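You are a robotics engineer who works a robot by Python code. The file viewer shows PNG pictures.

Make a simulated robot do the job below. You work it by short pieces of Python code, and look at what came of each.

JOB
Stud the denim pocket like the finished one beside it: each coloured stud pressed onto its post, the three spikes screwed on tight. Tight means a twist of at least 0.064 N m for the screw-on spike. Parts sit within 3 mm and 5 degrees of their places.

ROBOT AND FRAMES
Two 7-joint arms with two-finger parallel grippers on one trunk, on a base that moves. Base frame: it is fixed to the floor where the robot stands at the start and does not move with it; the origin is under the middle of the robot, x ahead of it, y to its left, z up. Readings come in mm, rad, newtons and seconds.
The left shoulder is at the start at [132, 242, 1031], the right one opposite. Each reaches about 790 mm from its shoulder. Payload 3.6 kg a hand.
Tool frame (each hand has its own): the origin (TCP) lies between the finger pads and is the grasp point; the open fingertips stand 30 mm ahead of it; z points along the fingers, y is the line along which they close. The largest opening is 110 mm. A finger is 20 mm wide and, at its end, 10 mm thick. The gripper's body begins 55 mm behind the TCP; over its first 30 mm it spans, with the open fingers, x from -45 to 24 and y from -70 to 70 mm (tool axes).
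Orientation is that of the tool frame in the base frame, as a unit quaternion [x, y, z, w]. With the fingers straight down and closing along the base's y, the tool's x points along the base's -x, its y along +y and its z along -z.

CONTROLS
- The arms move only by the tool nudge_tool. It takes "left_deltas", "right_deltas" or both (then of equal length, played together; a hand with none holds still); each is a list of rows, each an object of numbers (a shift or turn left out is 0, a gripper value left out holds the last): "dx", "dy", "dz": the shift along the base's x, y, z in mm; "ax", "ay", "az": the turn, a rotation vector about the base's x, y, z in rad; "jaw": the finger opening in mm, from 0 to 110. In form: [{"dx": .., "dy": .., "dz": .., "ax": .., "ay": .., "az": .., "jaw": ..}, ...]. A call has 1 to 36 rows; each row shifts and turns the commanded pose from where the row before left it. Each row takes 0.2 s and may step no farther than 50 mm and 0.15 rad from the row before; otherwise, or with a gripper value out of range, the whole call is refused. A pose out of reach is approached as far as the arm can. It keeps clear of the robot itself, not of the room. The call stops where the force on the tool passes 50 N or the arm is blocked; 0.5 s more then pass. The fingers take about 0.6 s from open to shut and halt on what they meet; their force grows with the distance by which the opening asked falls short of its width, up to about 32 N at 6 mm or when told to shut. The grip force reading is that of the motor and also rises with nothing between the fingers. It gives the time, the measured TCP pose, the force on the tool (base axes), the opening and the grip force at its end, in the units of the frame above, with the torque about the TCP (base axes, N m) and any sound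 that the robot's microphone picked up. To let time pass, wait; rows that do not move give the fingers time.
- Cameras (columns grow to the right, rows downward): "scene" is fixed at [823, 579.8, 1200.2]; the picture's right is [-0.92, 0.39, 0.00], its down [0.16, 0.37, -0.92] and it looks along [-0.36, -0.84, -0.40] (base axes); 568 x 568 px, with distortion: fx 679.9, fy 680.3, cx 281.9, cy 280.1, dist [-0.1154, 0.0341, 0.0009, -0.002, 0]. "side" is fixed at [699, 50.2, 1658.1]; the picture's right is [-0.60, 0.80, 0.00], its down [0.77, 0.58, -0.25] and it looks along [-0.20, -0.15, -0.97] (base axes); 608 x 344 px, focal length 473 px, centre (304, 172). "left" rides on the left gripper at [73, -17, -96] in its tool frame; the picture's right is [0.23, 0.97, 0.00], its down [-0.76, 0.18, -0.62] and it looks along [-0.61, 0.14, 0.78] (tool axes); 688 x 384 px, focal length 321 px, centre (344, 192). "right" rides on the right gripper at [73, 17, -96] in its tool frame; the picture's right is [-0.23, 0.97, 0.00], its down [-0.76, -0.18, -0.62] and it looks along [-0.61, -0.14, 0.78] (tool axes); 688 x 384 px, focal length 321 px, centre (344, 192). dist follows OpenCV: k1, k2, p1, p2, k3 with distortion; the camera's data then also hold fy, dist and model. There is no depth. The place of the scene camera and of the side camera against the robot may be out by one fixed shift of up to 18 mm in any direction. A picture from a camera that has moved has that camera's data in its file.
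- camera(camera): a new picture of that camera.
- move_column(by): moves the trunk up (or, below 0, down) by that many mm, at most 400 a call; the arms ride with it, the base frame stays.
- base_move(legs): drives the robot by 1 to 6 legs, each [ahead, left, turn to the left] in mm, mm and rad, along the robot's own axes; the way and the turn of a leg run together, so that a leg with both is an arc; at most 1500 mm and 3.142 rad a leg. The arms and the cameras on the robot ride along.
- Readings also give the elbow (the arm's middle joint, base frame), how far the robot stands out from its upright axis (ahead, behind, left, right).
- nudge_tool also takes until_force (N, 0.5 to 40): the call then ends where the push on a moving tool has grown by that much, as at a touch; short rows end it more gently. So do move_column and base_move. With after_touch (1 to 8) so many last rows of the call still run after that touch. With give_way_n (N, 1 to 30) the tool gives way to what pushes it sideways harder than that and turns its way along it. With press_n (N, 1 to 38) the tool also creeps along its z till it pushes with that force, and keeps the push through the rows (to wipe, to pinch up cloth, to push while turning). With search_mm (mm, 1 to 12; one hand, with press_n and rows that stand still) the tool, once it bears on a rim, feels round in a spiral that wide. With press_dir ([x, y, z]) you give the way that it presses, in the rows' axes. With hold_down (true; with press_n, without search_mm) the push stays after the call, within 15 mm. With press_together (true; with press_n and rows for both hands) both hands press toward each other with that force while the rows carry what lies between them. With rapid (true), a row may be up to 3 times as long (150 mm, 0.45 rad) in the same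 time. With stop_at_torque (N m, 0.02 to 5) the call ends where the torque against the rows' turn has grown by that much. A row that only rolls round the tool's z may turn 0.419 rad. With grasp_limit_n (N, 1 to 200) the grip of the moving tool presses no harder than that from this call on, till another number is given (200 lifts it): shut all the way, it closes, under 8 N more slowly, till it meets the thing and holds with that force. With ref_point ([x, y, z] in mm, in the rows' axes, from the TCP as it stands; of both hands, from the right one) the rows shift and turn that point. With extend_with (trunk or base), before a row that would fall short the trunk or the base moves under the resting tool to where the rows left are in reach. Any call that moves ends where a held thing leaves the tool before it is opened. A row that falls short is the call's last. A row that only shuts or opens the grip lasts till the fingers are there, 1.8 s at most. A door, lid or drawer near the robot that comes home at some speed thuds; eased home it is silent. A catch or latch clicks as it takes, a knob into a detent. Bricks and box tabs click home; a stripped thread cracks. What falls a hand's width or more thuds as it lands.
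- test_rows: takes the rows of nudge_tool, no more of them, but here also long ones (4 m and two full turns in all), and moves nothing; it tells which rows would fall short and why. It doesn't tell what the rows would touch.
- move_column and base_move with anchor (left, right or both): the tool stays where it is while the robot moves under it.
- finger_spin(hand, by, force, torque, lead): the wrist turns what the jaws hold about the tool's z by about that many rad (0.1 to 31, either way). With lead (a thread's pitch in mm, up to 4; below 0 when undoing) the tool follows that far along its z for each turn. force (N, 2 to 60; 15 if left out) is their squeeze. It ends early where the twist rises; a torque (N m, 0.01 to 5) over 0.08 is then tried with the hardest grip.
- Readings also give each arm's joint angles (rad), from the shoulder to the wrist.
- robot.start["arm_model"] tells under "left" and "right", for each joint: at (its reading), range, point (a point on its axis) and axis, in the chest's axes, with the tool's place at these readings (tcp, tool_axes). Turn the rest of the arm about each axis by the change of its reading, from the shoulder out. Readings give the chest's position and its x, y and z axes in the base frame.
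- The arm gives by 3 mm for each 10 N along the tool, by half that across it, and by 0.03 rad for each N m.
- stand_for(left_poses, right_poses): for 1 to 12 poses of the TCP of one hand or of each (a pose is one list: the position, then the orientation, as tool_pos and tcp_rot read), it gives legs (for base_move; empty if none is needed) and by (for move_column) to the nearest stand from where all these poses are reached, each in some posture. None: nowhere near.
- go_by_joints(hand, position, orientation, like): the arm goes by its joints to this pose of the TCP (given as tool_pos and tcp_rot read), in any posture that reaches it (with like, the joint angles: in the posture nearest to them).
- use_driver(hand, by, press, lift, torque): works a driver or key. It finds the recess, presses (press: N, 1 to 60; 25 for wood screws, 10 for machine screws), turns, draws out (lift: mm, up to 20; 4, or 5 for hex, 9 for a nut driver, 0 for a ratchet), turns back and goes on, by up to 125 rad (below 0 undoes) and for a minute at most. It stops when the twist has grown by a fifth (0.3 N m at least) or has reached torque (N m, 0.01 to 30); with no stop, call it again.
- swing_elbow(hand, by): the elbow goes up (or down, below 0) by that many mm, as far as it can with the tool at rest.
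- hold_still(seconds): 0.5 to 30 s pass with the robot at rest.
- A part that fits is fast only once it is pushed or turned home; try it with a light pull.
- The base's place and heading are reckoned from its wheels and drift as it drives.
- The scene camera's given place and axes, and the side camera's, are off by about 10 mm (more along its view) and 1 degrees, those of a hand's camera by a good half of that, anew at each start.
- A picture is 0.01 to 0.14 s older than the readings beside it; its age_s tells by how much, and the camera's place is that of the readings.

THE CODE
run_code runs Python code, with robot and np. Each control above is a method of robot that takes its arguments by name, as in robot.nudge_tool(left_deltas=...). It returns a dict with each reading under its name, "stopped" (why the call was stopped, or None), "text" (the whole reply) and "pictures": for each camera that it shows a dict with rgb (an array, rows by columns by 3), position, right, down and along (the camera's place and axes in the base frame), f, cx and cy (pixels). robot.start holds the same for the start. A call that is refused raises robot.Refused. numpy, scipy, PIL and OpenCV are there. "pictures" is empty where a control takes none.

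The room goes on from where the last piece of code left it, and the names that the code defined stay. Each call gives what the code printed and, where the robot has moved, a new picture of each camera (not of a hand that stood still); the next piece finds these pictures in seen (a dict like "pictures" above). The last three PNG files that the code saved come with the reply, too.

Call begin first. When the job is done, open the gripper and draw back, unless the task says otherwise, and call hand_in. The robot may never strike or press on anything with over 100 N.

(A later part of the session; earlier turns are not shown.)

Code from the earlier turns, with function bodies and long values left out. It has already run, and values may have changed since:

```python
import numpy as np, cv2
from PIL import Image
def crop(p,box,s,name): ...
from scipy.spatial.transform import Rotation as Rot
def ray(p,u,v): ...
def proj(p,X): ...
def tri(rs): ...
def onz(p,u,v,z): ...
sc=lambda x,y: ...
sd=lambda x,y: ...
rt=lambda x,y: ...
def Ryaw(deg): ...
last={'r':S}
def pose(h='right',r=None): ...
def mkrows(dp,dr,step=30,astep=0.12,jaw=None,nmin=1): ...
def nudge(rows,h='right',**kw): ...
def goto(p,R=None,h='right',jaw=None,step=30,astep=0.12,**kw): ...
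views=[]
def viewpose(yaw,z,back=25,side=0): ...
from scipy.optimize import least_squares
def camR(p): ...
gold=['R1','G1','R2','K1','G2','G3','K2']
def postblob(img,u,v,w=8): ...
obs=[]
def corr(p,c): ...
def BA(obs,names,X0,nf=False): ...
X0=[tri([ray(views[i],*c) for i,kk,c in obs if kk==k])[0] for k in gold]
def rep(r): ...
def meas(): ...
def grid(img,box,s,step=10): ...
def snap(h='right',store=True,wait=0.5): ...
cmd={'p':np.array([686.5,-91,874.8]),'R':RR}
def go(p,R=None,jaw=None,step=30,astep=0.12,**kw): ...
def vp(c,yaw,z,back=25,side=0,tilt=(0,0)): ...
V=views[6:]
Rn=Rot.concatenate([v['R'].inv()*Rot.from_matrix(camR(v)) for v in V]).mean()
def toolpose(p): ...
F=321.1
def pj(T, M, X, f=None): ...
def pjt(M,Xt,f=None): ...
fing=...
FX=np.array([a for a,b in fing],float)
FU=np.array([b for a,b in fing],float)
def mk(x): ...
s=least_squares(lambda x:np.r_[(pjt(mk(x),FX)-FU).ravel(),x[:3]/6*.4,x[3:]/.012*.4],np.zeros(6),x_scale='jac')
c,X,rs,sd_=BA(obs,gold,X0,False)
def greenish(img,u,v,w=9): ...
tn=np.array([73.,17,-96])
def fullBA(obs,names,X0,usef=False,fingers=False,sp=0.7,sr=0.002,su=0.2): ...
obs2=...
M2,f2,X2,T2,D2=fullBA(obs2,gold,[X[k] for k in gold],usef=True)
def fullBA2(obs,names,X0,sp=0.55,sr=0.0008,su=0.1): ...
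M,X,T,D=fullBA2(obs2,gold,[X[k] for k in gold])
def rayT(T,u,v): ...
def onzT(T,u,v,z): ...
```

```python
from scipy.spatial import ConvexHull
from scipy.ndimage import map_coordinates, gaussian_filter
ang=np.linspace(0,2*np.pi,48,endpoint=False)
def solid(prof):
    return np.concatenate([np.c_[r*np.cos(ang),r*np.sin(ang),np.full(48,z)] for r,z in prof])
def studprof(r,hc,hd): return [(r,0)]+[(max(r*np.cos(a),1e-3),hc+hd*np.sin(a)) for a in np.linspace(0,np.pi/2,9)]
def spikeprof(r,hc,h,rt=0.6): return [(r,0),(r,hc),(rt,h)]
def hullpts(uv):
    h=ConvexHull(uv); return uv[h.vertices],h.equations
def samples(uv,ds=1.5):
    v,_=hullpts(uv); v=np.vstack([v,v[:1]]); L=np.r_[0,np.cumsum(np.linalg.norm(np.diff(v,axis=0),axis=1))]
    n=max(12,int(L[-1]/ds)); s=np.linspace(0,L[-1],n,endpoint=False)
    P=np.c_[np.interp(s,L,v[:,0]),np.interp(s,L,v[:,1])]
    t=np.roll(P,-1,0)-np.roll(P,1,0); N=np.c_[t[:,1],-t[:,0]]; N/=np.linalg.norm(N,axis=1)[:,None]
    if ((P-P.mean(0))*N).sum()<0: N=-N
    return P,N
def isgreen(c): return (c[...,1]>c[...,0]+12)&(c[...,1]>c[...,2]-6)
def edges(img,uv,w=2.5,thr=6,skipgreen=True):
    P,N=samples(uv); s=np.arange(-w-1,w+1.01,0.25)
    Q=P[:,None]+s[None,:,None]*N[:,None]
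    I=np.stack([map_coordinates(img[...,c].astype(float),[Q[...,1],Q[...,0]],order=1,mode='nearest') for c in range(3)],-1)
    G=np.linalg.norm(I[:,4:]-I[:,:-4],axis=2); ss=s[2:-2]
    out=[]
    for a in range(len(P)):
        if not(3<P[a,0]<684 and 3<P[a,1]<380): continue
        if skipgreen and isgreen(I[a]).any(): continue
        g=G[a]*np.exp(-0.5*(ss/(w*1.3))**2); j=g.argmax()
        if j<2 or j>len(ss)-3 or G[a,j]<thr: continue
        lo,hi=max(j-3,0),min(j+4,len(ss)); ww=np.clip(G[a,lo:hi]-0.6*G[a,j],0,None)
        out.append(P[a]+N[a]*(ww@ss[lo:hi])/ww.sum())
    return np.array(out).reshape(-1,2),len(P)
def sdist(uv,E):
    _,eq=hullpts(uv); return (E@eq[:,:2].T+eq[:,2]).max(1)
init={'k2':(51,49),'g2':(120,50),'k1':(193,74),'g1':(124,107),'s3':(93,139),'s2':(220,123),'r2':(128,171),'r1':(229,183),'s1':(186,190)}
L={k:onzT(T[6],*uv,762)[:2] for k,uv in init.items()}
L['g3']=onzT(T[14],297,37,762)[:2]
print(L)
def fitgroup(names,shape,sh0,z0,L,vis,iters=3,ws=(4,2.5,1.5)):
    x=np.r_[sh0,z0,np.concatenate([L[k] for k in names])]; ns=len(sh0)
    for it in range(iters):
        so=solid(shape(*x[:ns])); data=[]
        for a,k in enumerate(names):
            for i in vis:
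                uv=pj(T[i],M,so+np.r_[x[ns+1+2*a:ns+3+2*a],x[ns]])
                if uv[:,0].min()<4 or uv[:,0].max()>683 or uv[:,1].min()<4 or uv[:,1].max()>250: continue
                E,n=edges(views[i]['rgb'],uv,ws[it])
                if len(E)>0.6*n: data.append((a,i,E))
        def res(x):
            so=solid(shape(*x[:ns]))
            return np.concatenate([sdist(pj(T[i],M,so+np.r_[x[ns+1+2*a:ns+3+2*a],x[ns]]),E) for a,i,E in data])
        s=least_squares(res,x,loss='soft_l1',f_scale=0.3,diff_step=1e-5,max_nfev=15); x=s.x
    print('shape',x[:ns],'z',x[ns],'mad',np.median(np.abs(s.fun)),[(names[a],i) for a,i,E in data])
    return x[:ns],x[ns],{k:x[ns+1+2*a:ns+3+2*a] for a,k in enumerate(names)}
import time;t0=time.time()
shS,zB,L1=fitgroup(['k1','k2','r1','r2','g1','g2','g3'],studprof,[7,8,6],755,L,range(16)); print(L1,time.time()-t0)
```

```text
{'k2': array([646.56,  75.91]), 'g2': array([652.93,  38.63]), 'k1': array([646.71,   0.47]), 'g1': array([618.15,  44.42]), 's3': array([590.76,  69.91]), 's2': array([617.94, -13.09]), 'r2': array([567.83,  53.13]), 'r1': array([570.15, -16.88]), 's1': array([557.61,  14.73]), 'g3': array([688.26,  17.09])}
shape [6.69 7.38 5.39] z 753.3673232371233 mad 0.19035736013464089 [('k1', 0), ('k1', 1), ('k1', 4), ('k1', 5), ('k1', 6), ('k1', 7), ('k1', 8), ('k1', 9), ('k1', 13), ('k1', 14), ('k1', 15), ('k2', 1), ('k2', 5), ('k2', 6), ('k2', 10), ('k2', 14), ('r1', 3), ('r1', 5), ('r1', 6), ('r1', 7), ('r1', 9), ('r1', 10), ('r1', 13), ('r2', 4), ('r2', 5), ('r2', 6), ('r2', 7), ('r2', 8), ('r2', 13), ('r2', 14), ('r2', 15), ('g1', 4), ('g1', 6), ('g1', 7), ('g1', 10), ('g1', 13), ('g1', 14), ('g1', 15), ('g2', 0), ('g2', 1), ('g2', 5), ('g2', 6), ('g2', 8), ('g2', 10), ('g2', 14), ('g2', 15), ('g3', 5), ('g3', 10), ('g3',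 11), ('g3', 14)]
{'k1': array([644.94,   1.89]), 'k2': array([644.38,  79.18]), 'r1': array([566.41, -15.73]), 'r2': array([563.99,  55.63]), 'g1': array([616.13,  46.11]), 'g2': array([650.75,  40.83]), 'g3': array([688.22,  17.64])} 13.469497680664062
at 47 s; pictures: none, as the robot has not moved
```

```python
L.update(L1)
mod={'mK2':(507,87),'mG3':(544,90),'mG2':(495,133),'mK1':(523,136),'mR2':(550,139),'mG1':(469,171),'mR1':(500,175)}
Lm={k:onzT(T[13],*uv,763)[:2] for k,uv in mod.items()}
shM,zM,Lm=fitgroup(list(Lm),studprof,shS,756,Lm,[0,2,3,4,6,11,12,13,14,15]); print(Lm)
# spike tips and silver posts by hand for a start
tips={'s1':[(6,(176.5,204)),(13,(101.5,165))],'s2':[(6,(209.5,137.5)),(13,(194,99.5))]}
for k,v in tips.items(): print(k,tri([rayT(T[i],*uv) for i,uv in v]))
Ls={k:tri([rayT(T[i],*uv) for i,uv in v])[0][:2] for k,v in tips.items()}
Ls['s3']=onzT(T[6],75,153,777)[:2]
shP,zP,Ls=fitgroup(list(Ls),lambda r,hc,h:spikeprof(r,hc,h),[7,8,24],753.4,Ls,range(16),ws=(2.5,2,1.5)); print(Ls)
Lg={k:X[k][:2] for k in gold}
shG,zG,Lg=fitgroup(gold,lambda r,h:[(r,0),(r,h-0.5),(r-0.5,h)],[2,5],757,Lg,range(0,16,2),ws=(1.5,1.2,1.2)); print(Lg)
sv={'S1':[(2,(408,174)),(4,(430,56)),(14,(513,32))],'S2':[(2,(286,111)),(4,(344,172)),(14,(458,188))],'S3':[(2,(439,70)),(4,(298,38)),(14,(378,67))]}
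Lv={}
for k,v in sv.items():
    q=tri([rayT(T[i],*uv) for i,uv in v]);print(k,q);Lv[k]=q[0][:2]
shV,zV,Lv=fitgroup(list(Lv),lambda r,h:[(r,0),(r,h)],[2,6],757,Lv,range(16),ws=(1.5,1.2,1.2)); print(Lv)
```

```text
shape [6.73 7.74 5.09] z 756.1013703329019 mad 0.15479699443190498 [('mK2', 0), ('mK2', 3), ('mK2', 4), ('mK2', 11), ('mK2', 12), ('mK2', 13), ('mG3', 0), ('mG3', 3), ('mG3', 4), ('mG3', 11), ('mG3', 13), ('mG2', 3), ('mG2', 6), ('mG2', 11), ('mG2', 12), ('mG2', 13), ('mK1', 6), ('mK1', 11), ('mK1', 13), ('mR2', 11), ('mR2', 13), ('mG1', 0), ('mG1', 2), ('mG1', 4), ('mG1', 6), ('mG1', 11), ('mG1', 13), ('mG1', 14), ('mG1', 15), ('mR1', 0), ('mR1', 6), ('mR1', 11), ('mR1', 13)]
{'mK2': array([ 728.15, -191.67]), 'mG3': array([ 744.01, -221.75]), 'mG2': array([ 698.73, -213.72]), 'mK1': array([ 710.74, -240.14]), 'mR2': array([ 722.63, -266.31]), 'mG1': array([ 662.74, -221.3 ]), 'mR1': array([ 674.95, -252.95])}
s1 (array([554.57,  16.62, 775.08]), [np.float64(0.21540369988306804), np.float64(0.21540369988304509)])
s2 (array([615.38, -11.06, 776.57]), [np.float64(0.13928774777983957), np.float64(0.13928774777979572)])
shape [ 6.86  9.43 23.86] z 753.2052163140366 mad 0.24028845294009216 [('s1', 4), ('s1', 6), ('s1', 8), ('s1', 13), ('s1', 15), ('s2', 1), ('s2', 4), ('s2', 5), ('s2', 6), ('s2', 7), ('s2', 8), ('s2', 9), ('s2', 10), ('s2', 13), ('s2', 15), ('s3', 4), ('s3', 6), ('s3', 7), ('s3', 8), ('s3', 14), ('s3', 15)]
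{'s1': array([555.18,  16.13]), 's2': array([615.39, -11.28]), 's3': array([588.26,  72.59])}
shape [1.9  3.44] z 756.73411674185 mad 0.20354863871131101 [('R1', 0), ('R1', 2), ('R1', 4), ('R1', 6), ('R1', 8), ('R1', 10), ('R1', 12), ('R1', 14), ('G1', 0), ('G1', 2), ('G1', 4), ('G1', 6), ('G1', 8), ('G1', 10), ('G1', 12), ('G1', 14), ('R2', 0), ('R2', 2), ('R2', 4), ('R2', 8), ('R2', 12), ('R2', 14), ('K1', 0), ('K1', 2), ('K1', 4), ('K1', 6), ('K1', 8), ('K1', 10), ('K1', 12), ('K1', 14), ('G2', 0), ('G2', 2), ('G2', 4), ('G2', 6), ('G2', 8), ('G2', 10), ('G2', 12), ('G2', 14), ('G3', 0), ('G3', 2), ('G3', 4), ('G3', 6), ('G3', 8), ('G3', 12), ('G3', 14), ('K2', 0), ('K2', 2), ('K2', 4), ('K2', 6), ('K2', 8), ('K2', 10), ('K2', 12), ('K2', 14)]
{'R1': array([ 684.71, -118.85]), 'G1': array([ 653.03, -131.09]), 'R2': array([698.04, -71.12]), 'K1': array([671.69, -83.2 ]), 'G2': array([645.4 , -95.19]), 'G3': array([653.22, -49.93]), 'K2': array([623.27, -65.75])}
S1 (array([ 714.77, -107.18,  759.89]), [np.float64(0.2993023894284788), np.float64(0.12086365735366772), np.float64(0.30575209582030544)])
S2 (array([ 613.3 , -109.74,  758.26]), [np.float64(0.21892219770256635), np.float64(0.307530547868435), np.float64(0.09608541200722868)])
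S3 (array([681.35, -35.15, 759.8 ]), [np.float64(0.23603596397815454), np.float64(0.18212190975579612), np.float64(0.3310759705766843)])
shape [1.08 7.83] z 755.0989971542675 mad 0.381980885491771 [('S1', 0), ('S1', 1), ('S1', 2), ('S1', 3), ('S1', 4), ('S1', 5), ('S1', 8), ('S1', 9), ('S1', 12), ('S1', 13), ('S1', 14), ('S2', 0), ('S2', 1), ('S2', 2), ('S2', 3), ('S2', 4), ('S2', 5), ('S2', 7), ('S2', 8), ('S2', 10), ('S2', 11), ('S2', 14), ('S2', 15), ('S3', 0), ('S3', 1), ('S3', 2), ('S3', 3), ('S3', 4), ('S3', 5), ('S3', 6), ('S3', 8), ('S3', 9), ('S3', 11), ('S3', 13), ('S3', 14)]
{'S1': array([ 714.65, -107.18]), 'S2': array([ 612.77, -109.45]), 'S3': array([681.53, -35.16])}
at 47 s; pictures: none, as the robot has not moved
```

```python
zB=753.35; zD=756.3
L.update(Ls)
PO={k:X[k][:2].copy() for k in gold}; PO.update(S1=np.array([714.7,-107.2]),S3=np.array([681.5,-35.1]),S2=np.array([613.1,-109.8]))
STUD=solid(studprof(6.7,7.5,5.3)); SPIKE=solid(spikeprof(6.85,9.4,23.8))
W={}   # landmarks: name -> (kind,pos,group)
for k in gold: W[k]=('post',X[k].copy(),'pocket')
for k,v in L.items(): W[k]=('spike' if k[0]=='s' else 'stud',np.r_[v,zB],'board')
for k,v in Lm.items(): W[k]=('stud',np.r_[v,756.1],'model')
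def inview(uv):
    return uv[:,0].min()>4 and uv[:,0].max()<683 and uv[:,1].min()>4 and (uv[:,1]<325-(uv[:,0]-30)*0.135-6).all()
def locate(p,groups=('pocket','board','model'),skip=(),held=None,verbose=False):
    T0=toolpose(p); img=p['rgb']; x=np.zeros(6)
    TT=lambda x:(T0[0]+x[:3],Rot.from_rotvec(x[3:])*T0[1])
    heq=hullpts(pjt(M,held))[1] if held is not None else None
    for it,w in enumerate((4,2,1.5)):
        Tc=TT(x); pts=[];sil=[]
        hs={k:pj(Tc,M,(STUD if kd=='stud' else SPIKE)+ps) for k,(kd,ps,g) in W.items() if kd!='post' and k not in skip and pjz(Tc,ps)>40}
        heqs={k:hullpts(v)[1] for k,v in hs.items()}
        if heq is not None: heqs['held']=heq
        for k,(kd,ps,g) in W.items():
            if g not in groups or k in skip or pjz(Tc,ps)<40: continue
            if kd=='post':
                uv=pj(Tc,M,ps); ww=int(np.ceil(321/pjz(Tc,ps)*3.6))+3
                if not inview(uv+[[-ww,-ww],[ww,ww]]) or greenish(img,*uv[0],w=ww+1): continue
                if any((uv@e[:,:2].T+e[:,2]).max()<ww*1.4+2 for e in heqs.values()): continue
                b=postblob(img,*uv[0],w=ww)
                if b is None or not np.all(np.isfinite(b)): continue
                pts.append((k,ps,b))
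            elif kd=='stud':
                uv=hs[k]
                if not inview(uv): continue
                E,n=edges(img,uv,w)
                for kk,e in heqs.items():
                    if kk!=k and len(E): E=E[(E@e[:,:2].T+e[:,2]).max(1)>3]
                if len(E)>0.55*n: sil.append((k,STUD+ps,E))
        def res(x):
            Tc=TT(x); r=[x[:3]/0.6,x[3:]/0.001]
            r+=[(pj(Tc,M,ps)[0]-b)/0.15 for k,ps,b in pts]
            r+=[sdist(pj(Tc,M,so),E)/(0.2*np.sqrt(len(E)/2)) for k,so,E in sil]
            return np.concatenate(r)
        s=least_squares(res,x,x_scale=[1,1,1,.005,.005,.005],loss='soft_l1',f_scale=1.0,max_nfev=8); x=s.x
    Tc=TT(x)
    if verbose:
        print(' loc',x[:3],x[3:]*1000,[(k,np.round(pj(Tc,M,ps)[0]-b,2).tolist()) for k,ps,b in pts],[(k,round(float(np.median(np.abs(sdist(pj(Tc,M,so),E)))),2)) for k,so,E in sil])
    p['T']=Tc; p['n']=len(pts)+len(sil)
    return Tc
def pjz(T,X): return M[1].inv().apply(T[1].inv().apply(np.array(X)-T[0])-M[0])[2]
def show(p,T,box=(220,40,460,220),s=5,held=None,name='a.png',extra=()):
    t=grid(p['rgb'],box,s)
    cvt=lambda uv:np.round((uv-box[:2]+0.5)*s).astype(np.int32)
    for k,(kd,ps,g) in W.items():
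        if pjz(T,ps)<40: continue
        if kd=='post': cv2.drawMarker(t,tuple(int(a) for a in cvt(pj(T,M,ps)[0])),(255,0,0),cv2.MARKER_CROSS,8,1)
        else: cv2.polylines(t,[cvt(hullpts(pj(T,M,(STUD if kd=='stud' else SPIKE)+ps))[0])],True,(0,255,255),1)
    for so in extra: cv2.polylines(t,[cvt(hullpts(pj(T,M,so))[0])],True,(255,0,0),1)
    if held is not None: cv2.polylines(t,[cvt(hullpts(pjt(M,held))[0])],True,(255,0,255),1)
    if name: Image.fromarray(t).save(name)
    return t
YAW=-155.5
def tilt(T,R): return (T[1]*R.inv()).as_rotvec()*1000
for z in (840,815,795):
    go([590,20,z],Ryaw(YAW)); p=snap(store=False); t0=time.time(); Tc=locate(p,verbose=True)
    print(z,Tc[0]-cmd['p'],tilt(Tc,cmd['R']),p['tcp']-cmd['p'],time.time()-t0)
show(p,Tc,(100,0,600,260),2.8)
```

```text
loc [-0.41 -0.68  1.1 ] [ 0.07  0.75 -1.15] [('G2', [0.05, -0.12]), ('K2', [-0.17, 0.05])] [('g1', 0.85), ('r2', 0.29), ('r1', 0.22)]
840 [ 1.71 -3.39 -2.04] [ 3.45 -0.6  -3.57] [ 0.5 -3.2 -1.3] 0.2189617156982422
 loc [ 0.6  -0.72 -0.24] [ 0.16  0.46 -0.42] [('G2', [0.07, -0.11]), ('K2', [-0.16, 0.01])] [('g1', 0.87), ('r2', 0.23), ('r1', 0.2)]
815 [ 1.62 -1.15 -1.27] [ 2.09 -0.89 -3.  ] [ 1.  -0.6 -1.1] 0.1952197551727295
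 loc [ 0.04 -0.71  0.16] [ 1.52  3.8  -5.17] [('K2', [0.01, -0.36])] [('g1', 0.81), ('r2', 0.52), ('r1', 0.37)]
795 [ 1.75 -2.37 -1.66] [ 3.25  2.5  -7.52] [-0.3 -1.4 -0.7] 0.22540760040283203
at 51 s; pictures: scene, right, side, a.png
```

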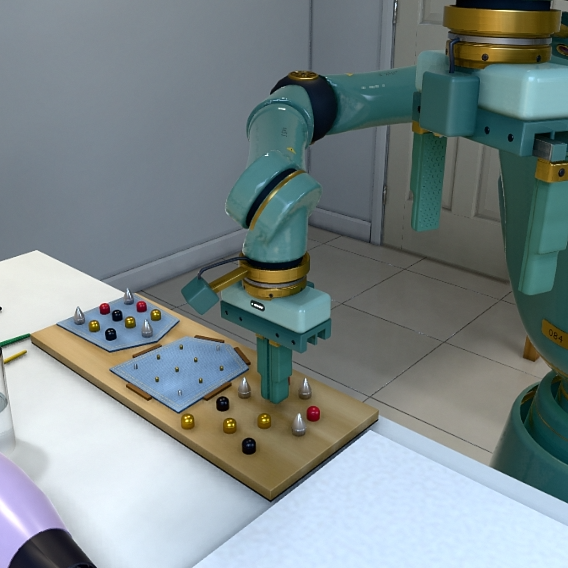

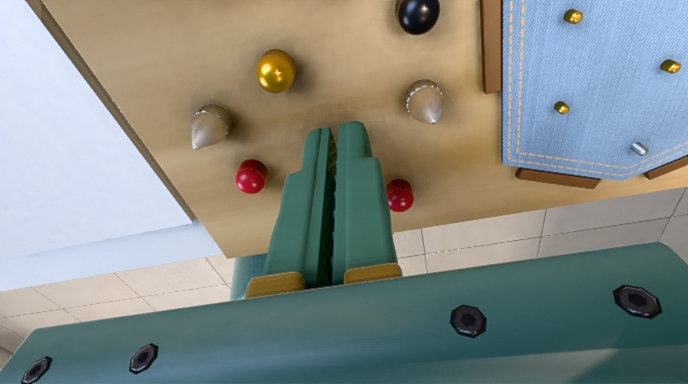

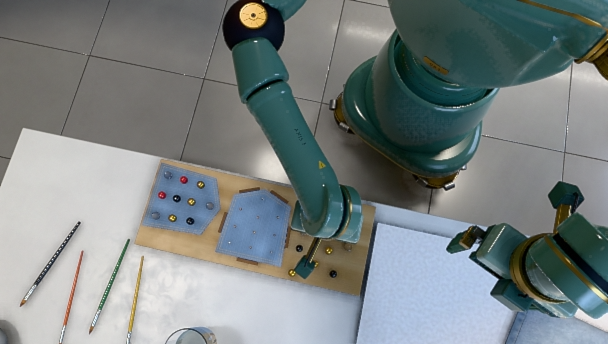

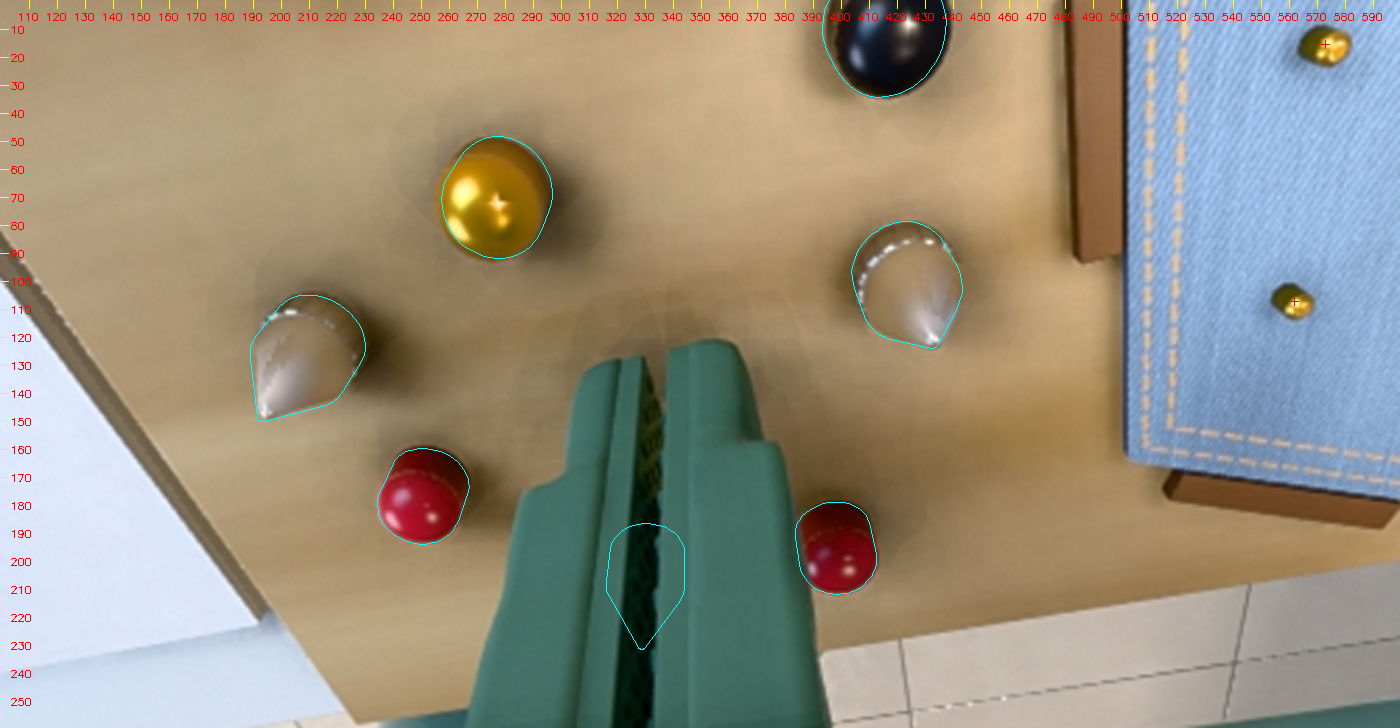

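```python
views.append(p)
go([590,20,789]); p=snap(); Tc=locate(p,verbose=True); print(Tc[0],last['r']['right_mean force'])
for i in range(12):
    go(cmd['p']+[0,0,-0.7]); p=snap(store=False); Tc=locate(p); f=last['r']['right_mean force']
    print(cmd['p'],Tc[0],p['tcp'],f)
    if f[2]>3.5: break
views.append(p)
go([590,20,830]); p=snap(); Tc=locate(p,verbose=True); print(Tc[0])
```

```text
loc [ 0.31 -1.15  0.99] [ 1.73  3.83 -4.14] [('K2', [0.03, -0.36])] [('g1', 0.83), ('r2', 0.62), ('r1', 0.36)]
[591.57  17.62 787.61] [0.01, 0.26, 0.14]
[590.   20.  788.3] [591.26  18.13 786.88] [590.   19.8 786.4] [0.2, 0.25, 0.0]
[590.   20.  787.6] [591.27  18.11 786.91] [590.   19.8 786.4] [0.49, 0.01, -0.09]
[590.   20.  786.9] [591.5   18.61 785.98] [590.4  19.8 786.2] [-0.15, -0.21, -0.4]
[590.   20.  786.2] [591.52  18.57 786.02] [590.4  19.7 786.3] [-0.28, -0.01, 0.03]
[590.   20.  785.5] [591.1   19.23 784.3 ] [590.2  21.5 785. ] [-0.21, 0.31, 0.02]
[590.   20.  784.8] [591.11  18.7  783.99] [589.8  18.9 784.3] [0.07, 0.39, -0.18]
[590.   20.  784.1] [590.89  18.91 784.01] [589.8  19.  784.4] [0.01, 0.34, -0.29]
[590.   20.  783.4] [590.7   19.14 784.04] [589.7  19.2 784.2] [0.52, -1.12, 1.32]
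[590.   20.  782.7] [590.9   18.92 784.03] [589.7  19.  784.2] [0.8, 1.14, 4.65]
 loc [ 1.   -1.25  0.81] [-0.42 -0.08 -0.98] [('G2', [0.11, -0.04]), ('K2', [-0.13, 0.04])] [('g1', 0.9), ('r2', 0.15), ('r1', 0.15)]
[590.77  19.42 829.28]
at 61 s; pictures: scene, right, side
```

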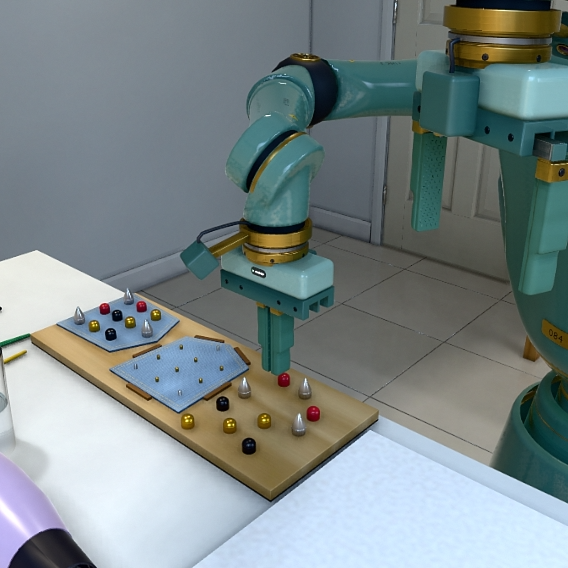

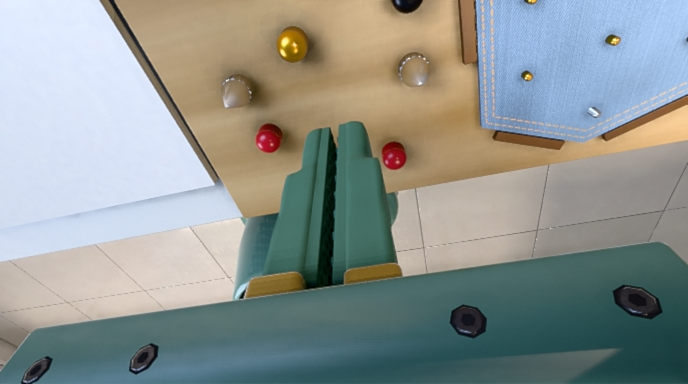

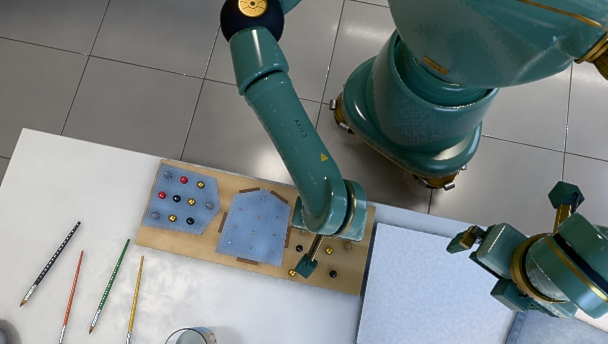

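```python
def studobs(img,Tc,ps,so=None,others=()):
    so=STUD if so is None else so
    uv=pj(Tc,M,so+ps)
    if not inview(uv): return None
    d=np.zeros(2)
    for w in (4,2,1.5):
        E,n=edges(img,uv+d,w)
        for e in others:
            if len(E): E=E[(E@e[:,:2].T+e[:,2]).max(1)>3]
        if len(E)<0.7*n: return None
        _,eq=hullpts(uv)
        s=least_squares(lambda x:((E-x)@eq[:,:2].T+eq[:,2]).max(1),d,loss='soft_l1',f_scale=0.3); d=s.x
    return pj(Tc,M,ps+[0,0,6])[0]+d,np.median(np.abs(s.fun))
def collect():
    ob=[]
    for i,v in enumerate(views):
        Tc=T[i] if i in T else v['T']
        hs={k:hullpts(pj(Tc,M,(STUD if kd=='stud' else SPIKE)+ps))[1] for k,(kd,ps,g) in W.items() if kd!='post' and pjz(Tc,ps)>40}
        for k,(kd,ps,g) in W.items():
            if pjz(Tc,ps)<40: continue
            if kd=='post':
                uv=pj(Tc,M,ps); ww=int(np.ceil(321/pjz(Tc,ps)*3.6))+3
                if not inview(uv+[[-ww,-ww],[ww,ww]]) or greenish(v['rgb'],*uv[0],w=ww+1): continue
                if any((uv@e[:,:2].T+e[:,2]).max()<ww*1.4+2 for e in hs.values()): continue
                b=postblob(v['rgb'],*uv[0],w=ww)
                if b is not None: ob.append((i,k,b))
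            elif kd=='stud':
                o=studobs(v['rgb'],Tc,ps,others=[e for kk,e in hs.items() if kk!=k])
                if o is not None and o[1]<0.45: ob.append((i,k,o[0]))
    return ob
for it in range(2):
    ob=collect(); names=sorted(set(o[1] for o in ob))
    X0=[W[k][1]+([0,0,6] if W[k][0]=='stud' else 0) for k in names]
    M,XX,T,D=fullBA2(ob,names,X0,su=0.15)
    for k,x0 in zip(names,X0):
        kd,ps,g=W[k]; W[k]=(kd,XX[k]-([0,0,6] if kd=='stud' else 0),g)
        rr=np.array([pj(T[i],M,XX[k])[0]-b for i,kk,b in ob if kk==k])
        if it==1: print(k,W[k][1],len(rr),np.sqrt((rr**2).mean()).round(2))
print({i:T[i][0] for i in (16,17,18,19)})
```

```text
mount [-5.69  1.33  8.56] [-0.22 -0.43  0.07] [-0.33  1.09] sd [0.2  0.14 0.32] [0.04 0.06 0.07] cost 77.59389260689767 [ 67.31  18.33 -87.44]
[-0.04 -0.31  0.31  0.01 -0.28  0.65 -0.28 -0.76  0.12 -0.16  0.18  1.52
  0.32 -0.01 -0.16  0.06  0.5  -0.03]
mount [-5.68  1.33  8.57] [-0.22 -0.43  0.07] [-0.33  1.09] sd [0.2  0.14 0.32] [0.04 0.06 0.07] cost 81.09726450913061 [ 67.32  18.33 -87.43]
[-0.04 -0.33  0.31  0.   -0.27  0.67 -0.28 -0.74  0.12 -0.17  0.18  1.51
  0.33 -0.   -0.16  0.06  0.5  -0.03]
G1 [ 653.16 -131.39  758.79] 15 0.07
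G2 [645.51 -95.24 758.84] 15 0.07
G3 [653.4  -49.85 758.89] 16 0.06
K1 [671.92 -83.21 758.91] 14 0.05
K2 [623.27 -65.78 758.88] 18 0.06
R1 [ 684.98 -119.09  758.83] 13 0.07
R2 [698.36 -71.15 758.94] 11 0.06
g1 [615.37  47.72 752.62] 8 0.1
g2 [650.77  41.45 752.72] 7 0.1
g3 [688.44  17.96 752.7 ] 3 0.06
k1 [644.96   2.18 752.9 ] 11 0.07
k2 [644.4   79.87 752.94] 5 0.09
mG1 [ 662.83 -221.93  755.91] 12 0.06
mG2 [ 698.99 -214.43  755.76] 6 0.04
mG3 [ 744.44 -222.38  755.81] 6 0.08
mK1 [ 711.01 -240.86  755.83] 4 0.02
mK2 [ 728.5  -192.1   755.96] 8 0.04
mR1 [ 675.07 -253.81  755.79] 7 0.06
mR2 [ 723.08 -267.47  755.61] 2 0.04
r1 [566.09 -15.57 753.01] 11 0.08
r2 [563.57  56.23 752.81] 12 0.05
{16: array([591.25,  18.52, 793.28]), 17: array([591.09,  18.5 , 787.49]), 18: array([590.7 ,  19.21, 783.47]), 19: array([590.45,  19.89, 829.1 ])}
at 61 s; pictures: none, as the robot has not moved
```

```python
zB=752.85; zD=755.85
shP,zP,Ls=fitgroup(list(Ls),lambda r,hc,h:spikeprof(r,hc,h),shP,zB,Ls,range(len(views)),ws=(2.5,2,1.5)); print(Ls)
for k,v in Ls.items(): W[k]=('spike',np.r_[v,zB],'board')
for k,v in sv.items():
    q=tri([rayT(T[i],*uv) for i,uv in v]);print(k,q[0])
for k in gold: PO[k]=W[k][1][:2].copy()
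def look(verbose=False,**kw):
    p=snap(store=False); Tc=locate(p,verbose=verbose,**kw); last['p']=p; last['T']=Tc
    return p,Tc
def servo(target,off=np.zeros(3),tol=0.35,ztol=0.6,n=6,R=None,**kw):
    # bring tool-frame point off to world target
    for i in range(n+1):
        p,Tc=look(**kw); e=np.array(target)-(Tc[0]+Tc[1].apply(off))
        print('   err',e,'n',p['n'],'tilt',tilt(Tc,R or Rdes[0]))
        if (np.linalg.norm(e[:2])<tol and abs(e[2])<ztol) or i==n: break
        g=1.0 if i==0 else 0.8
        go(cmd['p']+g*e)
    return p,Tc,e
Rdes=[Ryaw(YAW)]
def clearance(c,yaw,hy=23,hx=10,skip=()):
    best=99
    for k,(kd,ps,g) in W.items():
        if k in skip: continue
        d=Ryaw(yaw).inv().apply(np.r_[ps[:2]-c[:2],0])
        q=np.maximum(np.abs(d[:2])-[hx,hy],0); best=min(best,np.linalg.norm(q)-(2 if kd=='post' else 7))
    return best
for k in L: print(k,[(y,round(clearance(W[k][1],y,skip=(k,)),1)) for y in (-195,-175,-155,-135,-115)])
TIP=np.array([0,0,30.6])
k='g2'; c=W[k][1]
go([c[0],c[1],830],jaw=24)
go([c[0],c[1],802]); servo([c[0],c[1],zB+18],TIP,tol=0.6,ztol=1)
p,Tc=look(verbose=True); show(p,Tc)
```

```text
shape [ 6.92  9.26 24.  ] z 752.8524506972132 mad 0.23957589913670807 [('s1', 4), ('s1', 6), ('s1', 8), ('s1', 13), ('s1', 15), ('s2', 1), ('s2', 4), ('s2', 5), ('s2', 6), ('s2', 7), ('s2', 8), ('s2', 9), ('s2', 10), ('s2', 13), ('s2', 15), ('s2', 16), ('s2', 17), ('s2', 18), ('s2', 19), ('s3', 4), ('s3', 6), ('s3', 7), ('s3', 8), ('s3', 14), ('s3', 15), ('s3', 16), ('s3', 17), ('s3', 18), ('s3', 19)]
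{'s1': array([554.78,  16.5 ]), 's2': array([615.23, -11.05]), 's3': array([588.05,  73.23])}
S1 [ 715.07 -107.3   759.63]
S2 [ 613.14 -110.    757.76]
S3 [681.53 -35.03 759.29]
k2 [(-195, np.float64(6.9)), (-175, np.float64(8.8)), (-155, np.float64(7.5)), (-135, np.float64(8.4)), (-115, np.float64(15.1))]
g2 [(-195, np.float64(6.9)), (-175, np.float64(8.6)), (-155, np.float64(7.5)), (-135, np.float64(5.4)), (-115, np.float64(4.7))]
k1 [(-195, np.float64(8.3)), (-175, np.float64(8.6)), (-155, np.float64(8.6)), (-135, np.float64(13.4)), (-115, np.float64(7.6))]
g1 [(-195, np.float64(11.4)), (-175, np.float64(8.7)), (-155, np.float64(5.3)), (-135, np.float64(5.4)), (-115, np.float64(4.7))]
s3 [(-195, np.float64(2.3)), (-175, np.float64(8.7)), (-155, np.float64(5.3)), (-135, np.float64(7.4)), (-115, np.float64(5.6))]
s2 [(-195, np.float64(8.3)), (-175, np.float64(13.8)), (-155, np.float64(15.5)), (-135, np.float64(13.4)), (-115, np.float64(7.6))]
r2 [(-195, np.float64(2.3)), (-175, np.float64(8.9)), (-155, np.float64(10.4)), (-135, np.float64(12.3)), (-115, np.float64(8.8))]
r1 [(-195, np.float64(3.5)), (-175, np.float64(2.9)), (-155, np.float64(3.8)), (-135, np.float64(2.0)), (-115, np.float64(7.3))]
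s1 [(-195, np.float64(3.5)), (-175, np.float64(2.9)), (-155, np.float64(3.8)), (-135, np.float64(2.0)), (-115, np.float64(7.3))]
g3 [(-195, np.float64(21.1)), (-175, np.float64(18.7)), (-155, np.float64(13.1)), (-135, np.float64(13.3)), (-115, np.float64(14.1))]
   err [0.9  0.61 0.22] n 9 tilt [-0.61 -8.55 -2.16]
   err [-1.14 -0.1  -0.03] n 9 tilt [-0.32 -8.21 -2.62]
   err [-0.13 -0.54 -0.21] n 9 tilt [-0.59 -9.76 -2.15]
 loc [ 0.46  1.37 -0.17] [-1.05 -0.19 -1.06] [('R2', [0.05, -0.01]), ('K1', [0.02, 0.06]), ('G2', [-0.02, 0.01]), ('G3', [0.01, 0.04]), ('K2', [-0.0, -0.0])] [('k2', 0.26), ('g2', 0.56), ('k1', 0.19), ('g3', 0.75)]
at 66 s; pictures: scene, right, side, a.png
```

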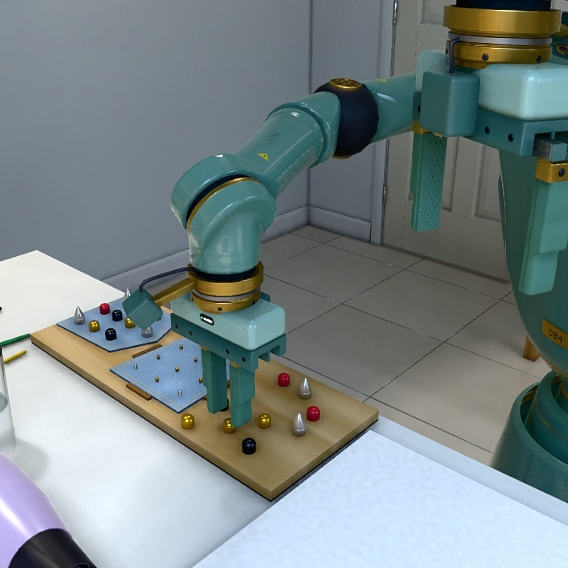

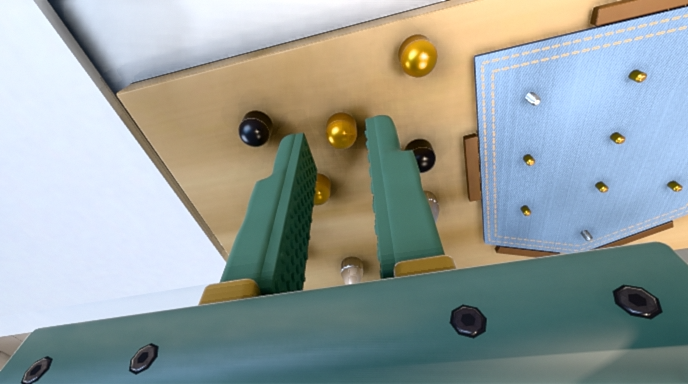

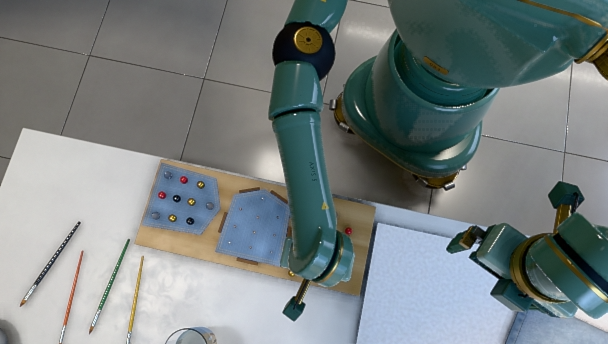

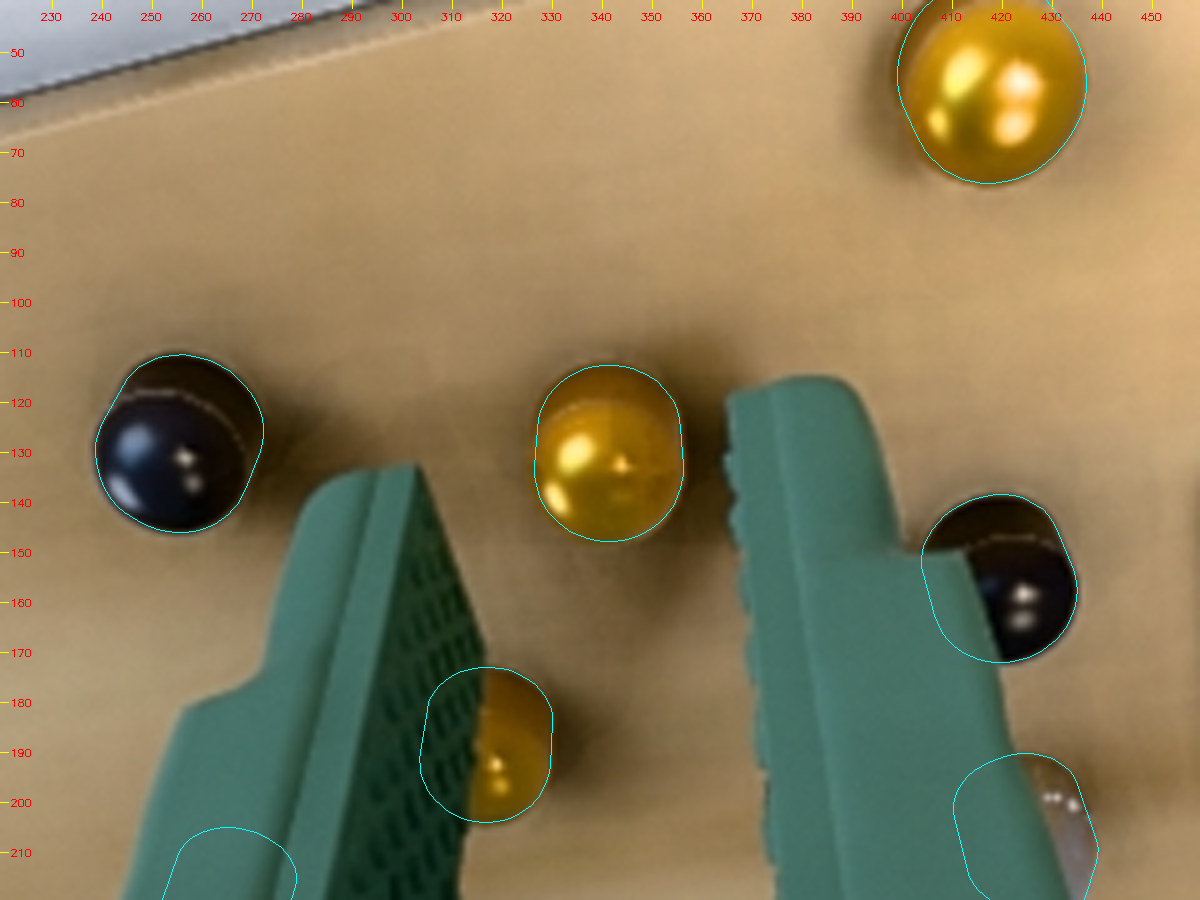

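```python
nudge([{'ax':-0.001,'ay':0.005}])
go(cmd['p']+[0,0,-13]); servo([c[0],c[1],zB+5],TIP,tol=0.6,ztol=0.8,n=2)
go(cmd['p']+[0,0,-3.3]); p,Tc,e=servo([c[0],c[1],zB+1.7],TIP,tol=0.7,ztol=0.6,n=2)
r=nudge([{'jaw':0}],grasp_limit_n=25); print(r['right_finger_gap'],r['right_finger_force'])
def fitheld(p,h0,so=None,free='xy',ws=(4,2,1.5),thr=6):
    so=STUD if so is None else so
    soT=so*[1,1,-1]; h=np.array(h0,float); idx=['xyz'.index(a) for a in free]
    for w in ws:
        E,n=edges(p['rgb'],pjt(M,soT+h),w,thr=thr)
        def res(x):
            hh=h.copy();hh[idx]=x
            return np.r_[sdist(pjt(M,soT+hh),E),(hh-h0)*[0.1,1.0,0.3]]
        s=least_squares(res,h[idx],loss='soft_l1',f_scale=0.3); h[idx]=s.x
    return h,len(E),np.median(np.abs(s.fun[:-3]))
def totool(Tc,X): return Tc[1].inv().apply(np.array(X)-Tc[0])
p,Tc=look(verbose=True,skip=(k,)); print(last['r']['right_finger_gap'],last['r']['right_finger_force'],last['r']['right_mean force'])
h0=totool(Tc,[c[0],c[1],zB]); print('h0',h0)
h0[1]=0; h,n,mad=fitheld(p,h0); print(h,n,mad)
t1=show(p,Tc,(280,90,400,200),6,held=STUD*[1,1,-1]+h,name=None)
W.pop(k)
go(cmd['p']+[0,0,40]); p,Tc=look(held=STUD*[1,1,-1]+h); print(fitheld(p,h),last['r']['right_finger_gap'])
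t2=show(p,Tc,(280,90,400,200),6,held=STUD*[1,1,-1]+h,name=None)
Image.fromarray(np.hstack([t1,t2])).save('a.png')
```

```text
err [ 0.21 -0.41  0.41] n 9 tilt [ 1.61  0.55 -2.59]
   err [-0.28 -0.7   0.92] n 9 tilt [ 1.04  2.26 -2.97]
   err [ 0.47 -0.22 -0.33] n 9 tilt [ 0.94  2.2  -2.75]
13.1 24.4
 loc [-0.17  0.14  0.06] [-1.52 -0.13  0.23] [('K1', [0.19, 0.1]), ('G2', [0.03, -0.03]), ('G3', [-0.04, 0.06]), ('K2', [-0.03, -0.04])] [('k2', 0.31), ('k1', 0.42), ('g3', 0.82)]
13.1 24.4 [0.02, -0.21, 0.15]
h0 [-0.51  0.31 32.74]
[-0.53 -0.59 32.74] 49 0.4174683386124656
(array([-0.55, -0.35, 32.74]), 43, np.float64(0.4568755271561997)) 13.1
at 72 s; pictures: scene, right, side, a.png
```

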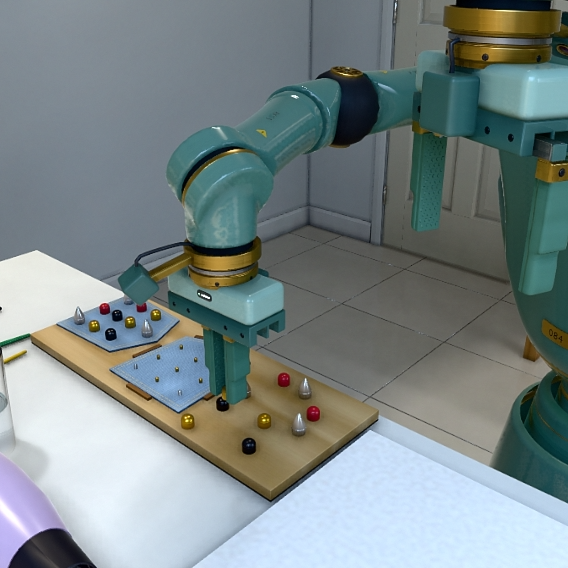

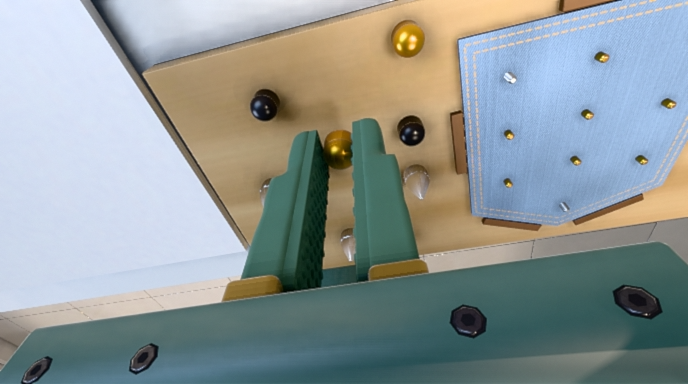

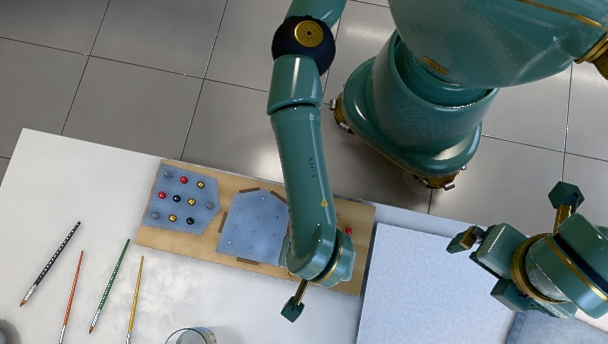

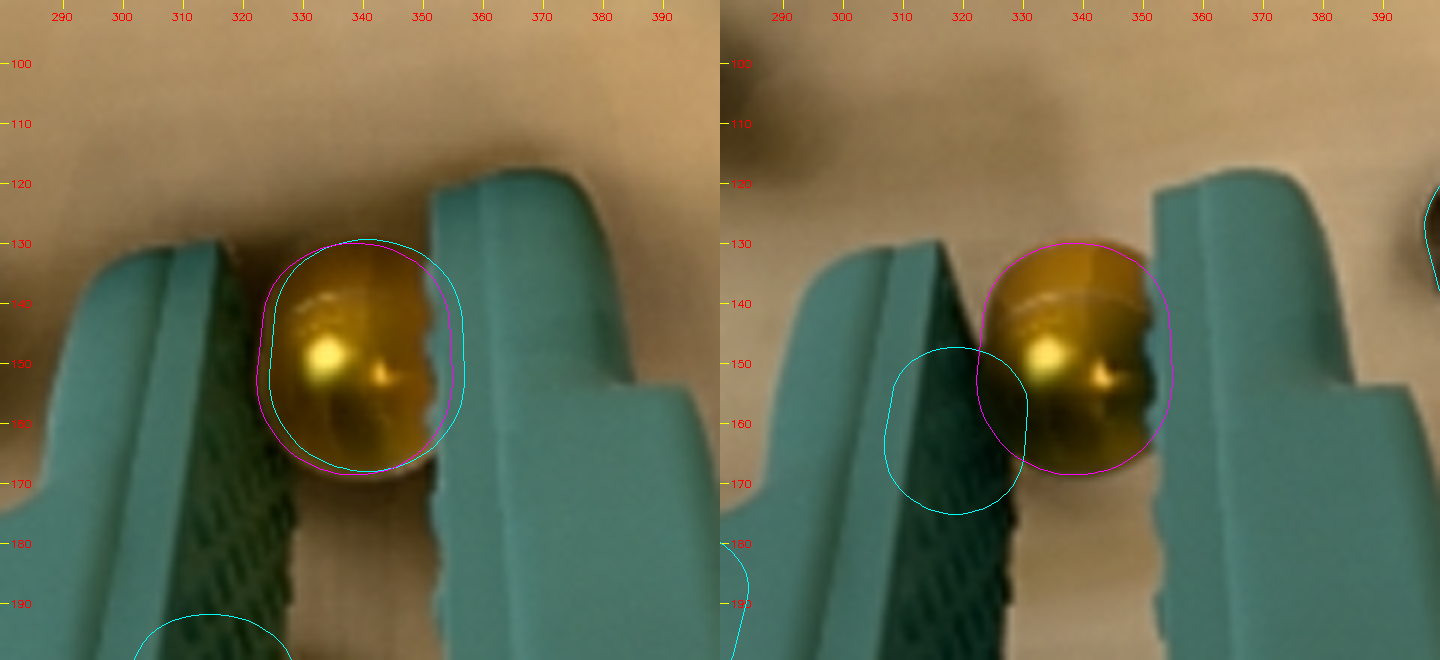

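```python
STUD=solid(studprof(6.9,7.6,5.4))
h=np.array([-0.5,-0.15,32.74]); print(fitheld(p,h))
post='G2'; P=PO[post]; held=STUD*[1,1,-1]+h
def tcp_for(Xw,h): return np.array(Xw)-Rdes[0].apply(h)
go(np.r_[tcp_for([P[0],P[1],0],h)[:2],cmd['p'][2]])
go(np.r_[cmd['p'][:2],zD+27+h[2]])
p,Tc,e=servo([P[0],P[1],zD+27],h,tol=0.6,ztol=1,n=1,held=held)
print(fitheld(p,h)); t1=show(p,Tc,(260,60,420,220),4.5,held=held,name=None)
go(cmd['p']+[0,0,-18.5])
p,Tc,e=servo([P[0],P[1],zD+8.5],h,tol=0.3,ztol=0.8,n=6,held=held,verbose=True)
t2=show(p,Tc,(260,60,420,220),4.5,held=held,name=None)
Image.fromarray(np.hstack([t1,t2])).save('a.png')
ps=robot.camera(camera='scene')['pictures']['scene']
Image.fromarray(grid(ps['rgb'],(130,300,250,400),9)).save('b.png')
```

```text
(array([-0.6 , -0.15, 32.74]), 43, np.float64(0.1645861650769973))
   err [-0.83  1.24  1.15] n 11 tilt [ 3.13  4.38 -1.89]
   err [-0.02 -0.62 -0.11] n 11 tilt [ 2.9   4.4  -1.73]
(array([-0.44, -0.08, 32.74]), 39, np.float64(0.2292735111955153))
 loc [-0.72  0.57 -1.13] [-0.52 -0.19  0.73] [('R1', [-0.01, 0.03]), ('G1', [0.1, 0.14]), ('K1', [-0.07, 0.01]), ('G3', [-0.14, 0.23])] [('k1', 0.26), ('r2', 0.29), ('r1', 0.31), ('mG1', 0.16)]
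   err [ 0.85 -1.01 -0.77] n 8 tilt [ 3.38  4.44 -1.8 ]
 loc [0.52 0.42 0.69] [ 0.54  0.48 -1.05] [('R1', [0.02, 0.0]), ('G1', [0.06, 0.14]), ('K1', [-0.01, 0.01]), ('G3', [-0.08, 0.23])] [('k1', 0.24), ('r2', 0.26), ('r1', 0.31), ('mG1', 0.17)]
   err [-0.33  0.21  0.07] n 8 tilt [ 3.15  4.03 -1.64]
 loc [0.42 0.4  0.73] [ 0.57  0.44 -1.08] [('R1', [0.02, 0.01]), ('G1', [0.07, 0.13]), ('K1', [-0.03, -0.0]), ('G3', [-0.07, 0.24])] [('k1', 0.24), ('r2', 0.26), ('r1', 0.33), ('mG1', 0.15)]
   err [-0.35  0.23  0.03] n 8 tilt [ 3.19  3.95 -1.67]
 loc [0.49 0.37 0.73] [ 0.64  0.29 -1.07] [('R1', [0.05, 0.02]), ('G1', [0.1, 0.11]), ('K1', [-0.04, 0.02]), ('G3', [-0.11, 0.21])] [('k1', 0.26), ('r2', 0.29), ('r1', 0.26), ('mG1', 0.13)]
   err [-0.03 -0.24 -0.26] n 8 tilt [ 3.26  3.77 -1.66]
at 80 s; pictures: scene, right, side, a.png, b.png
```

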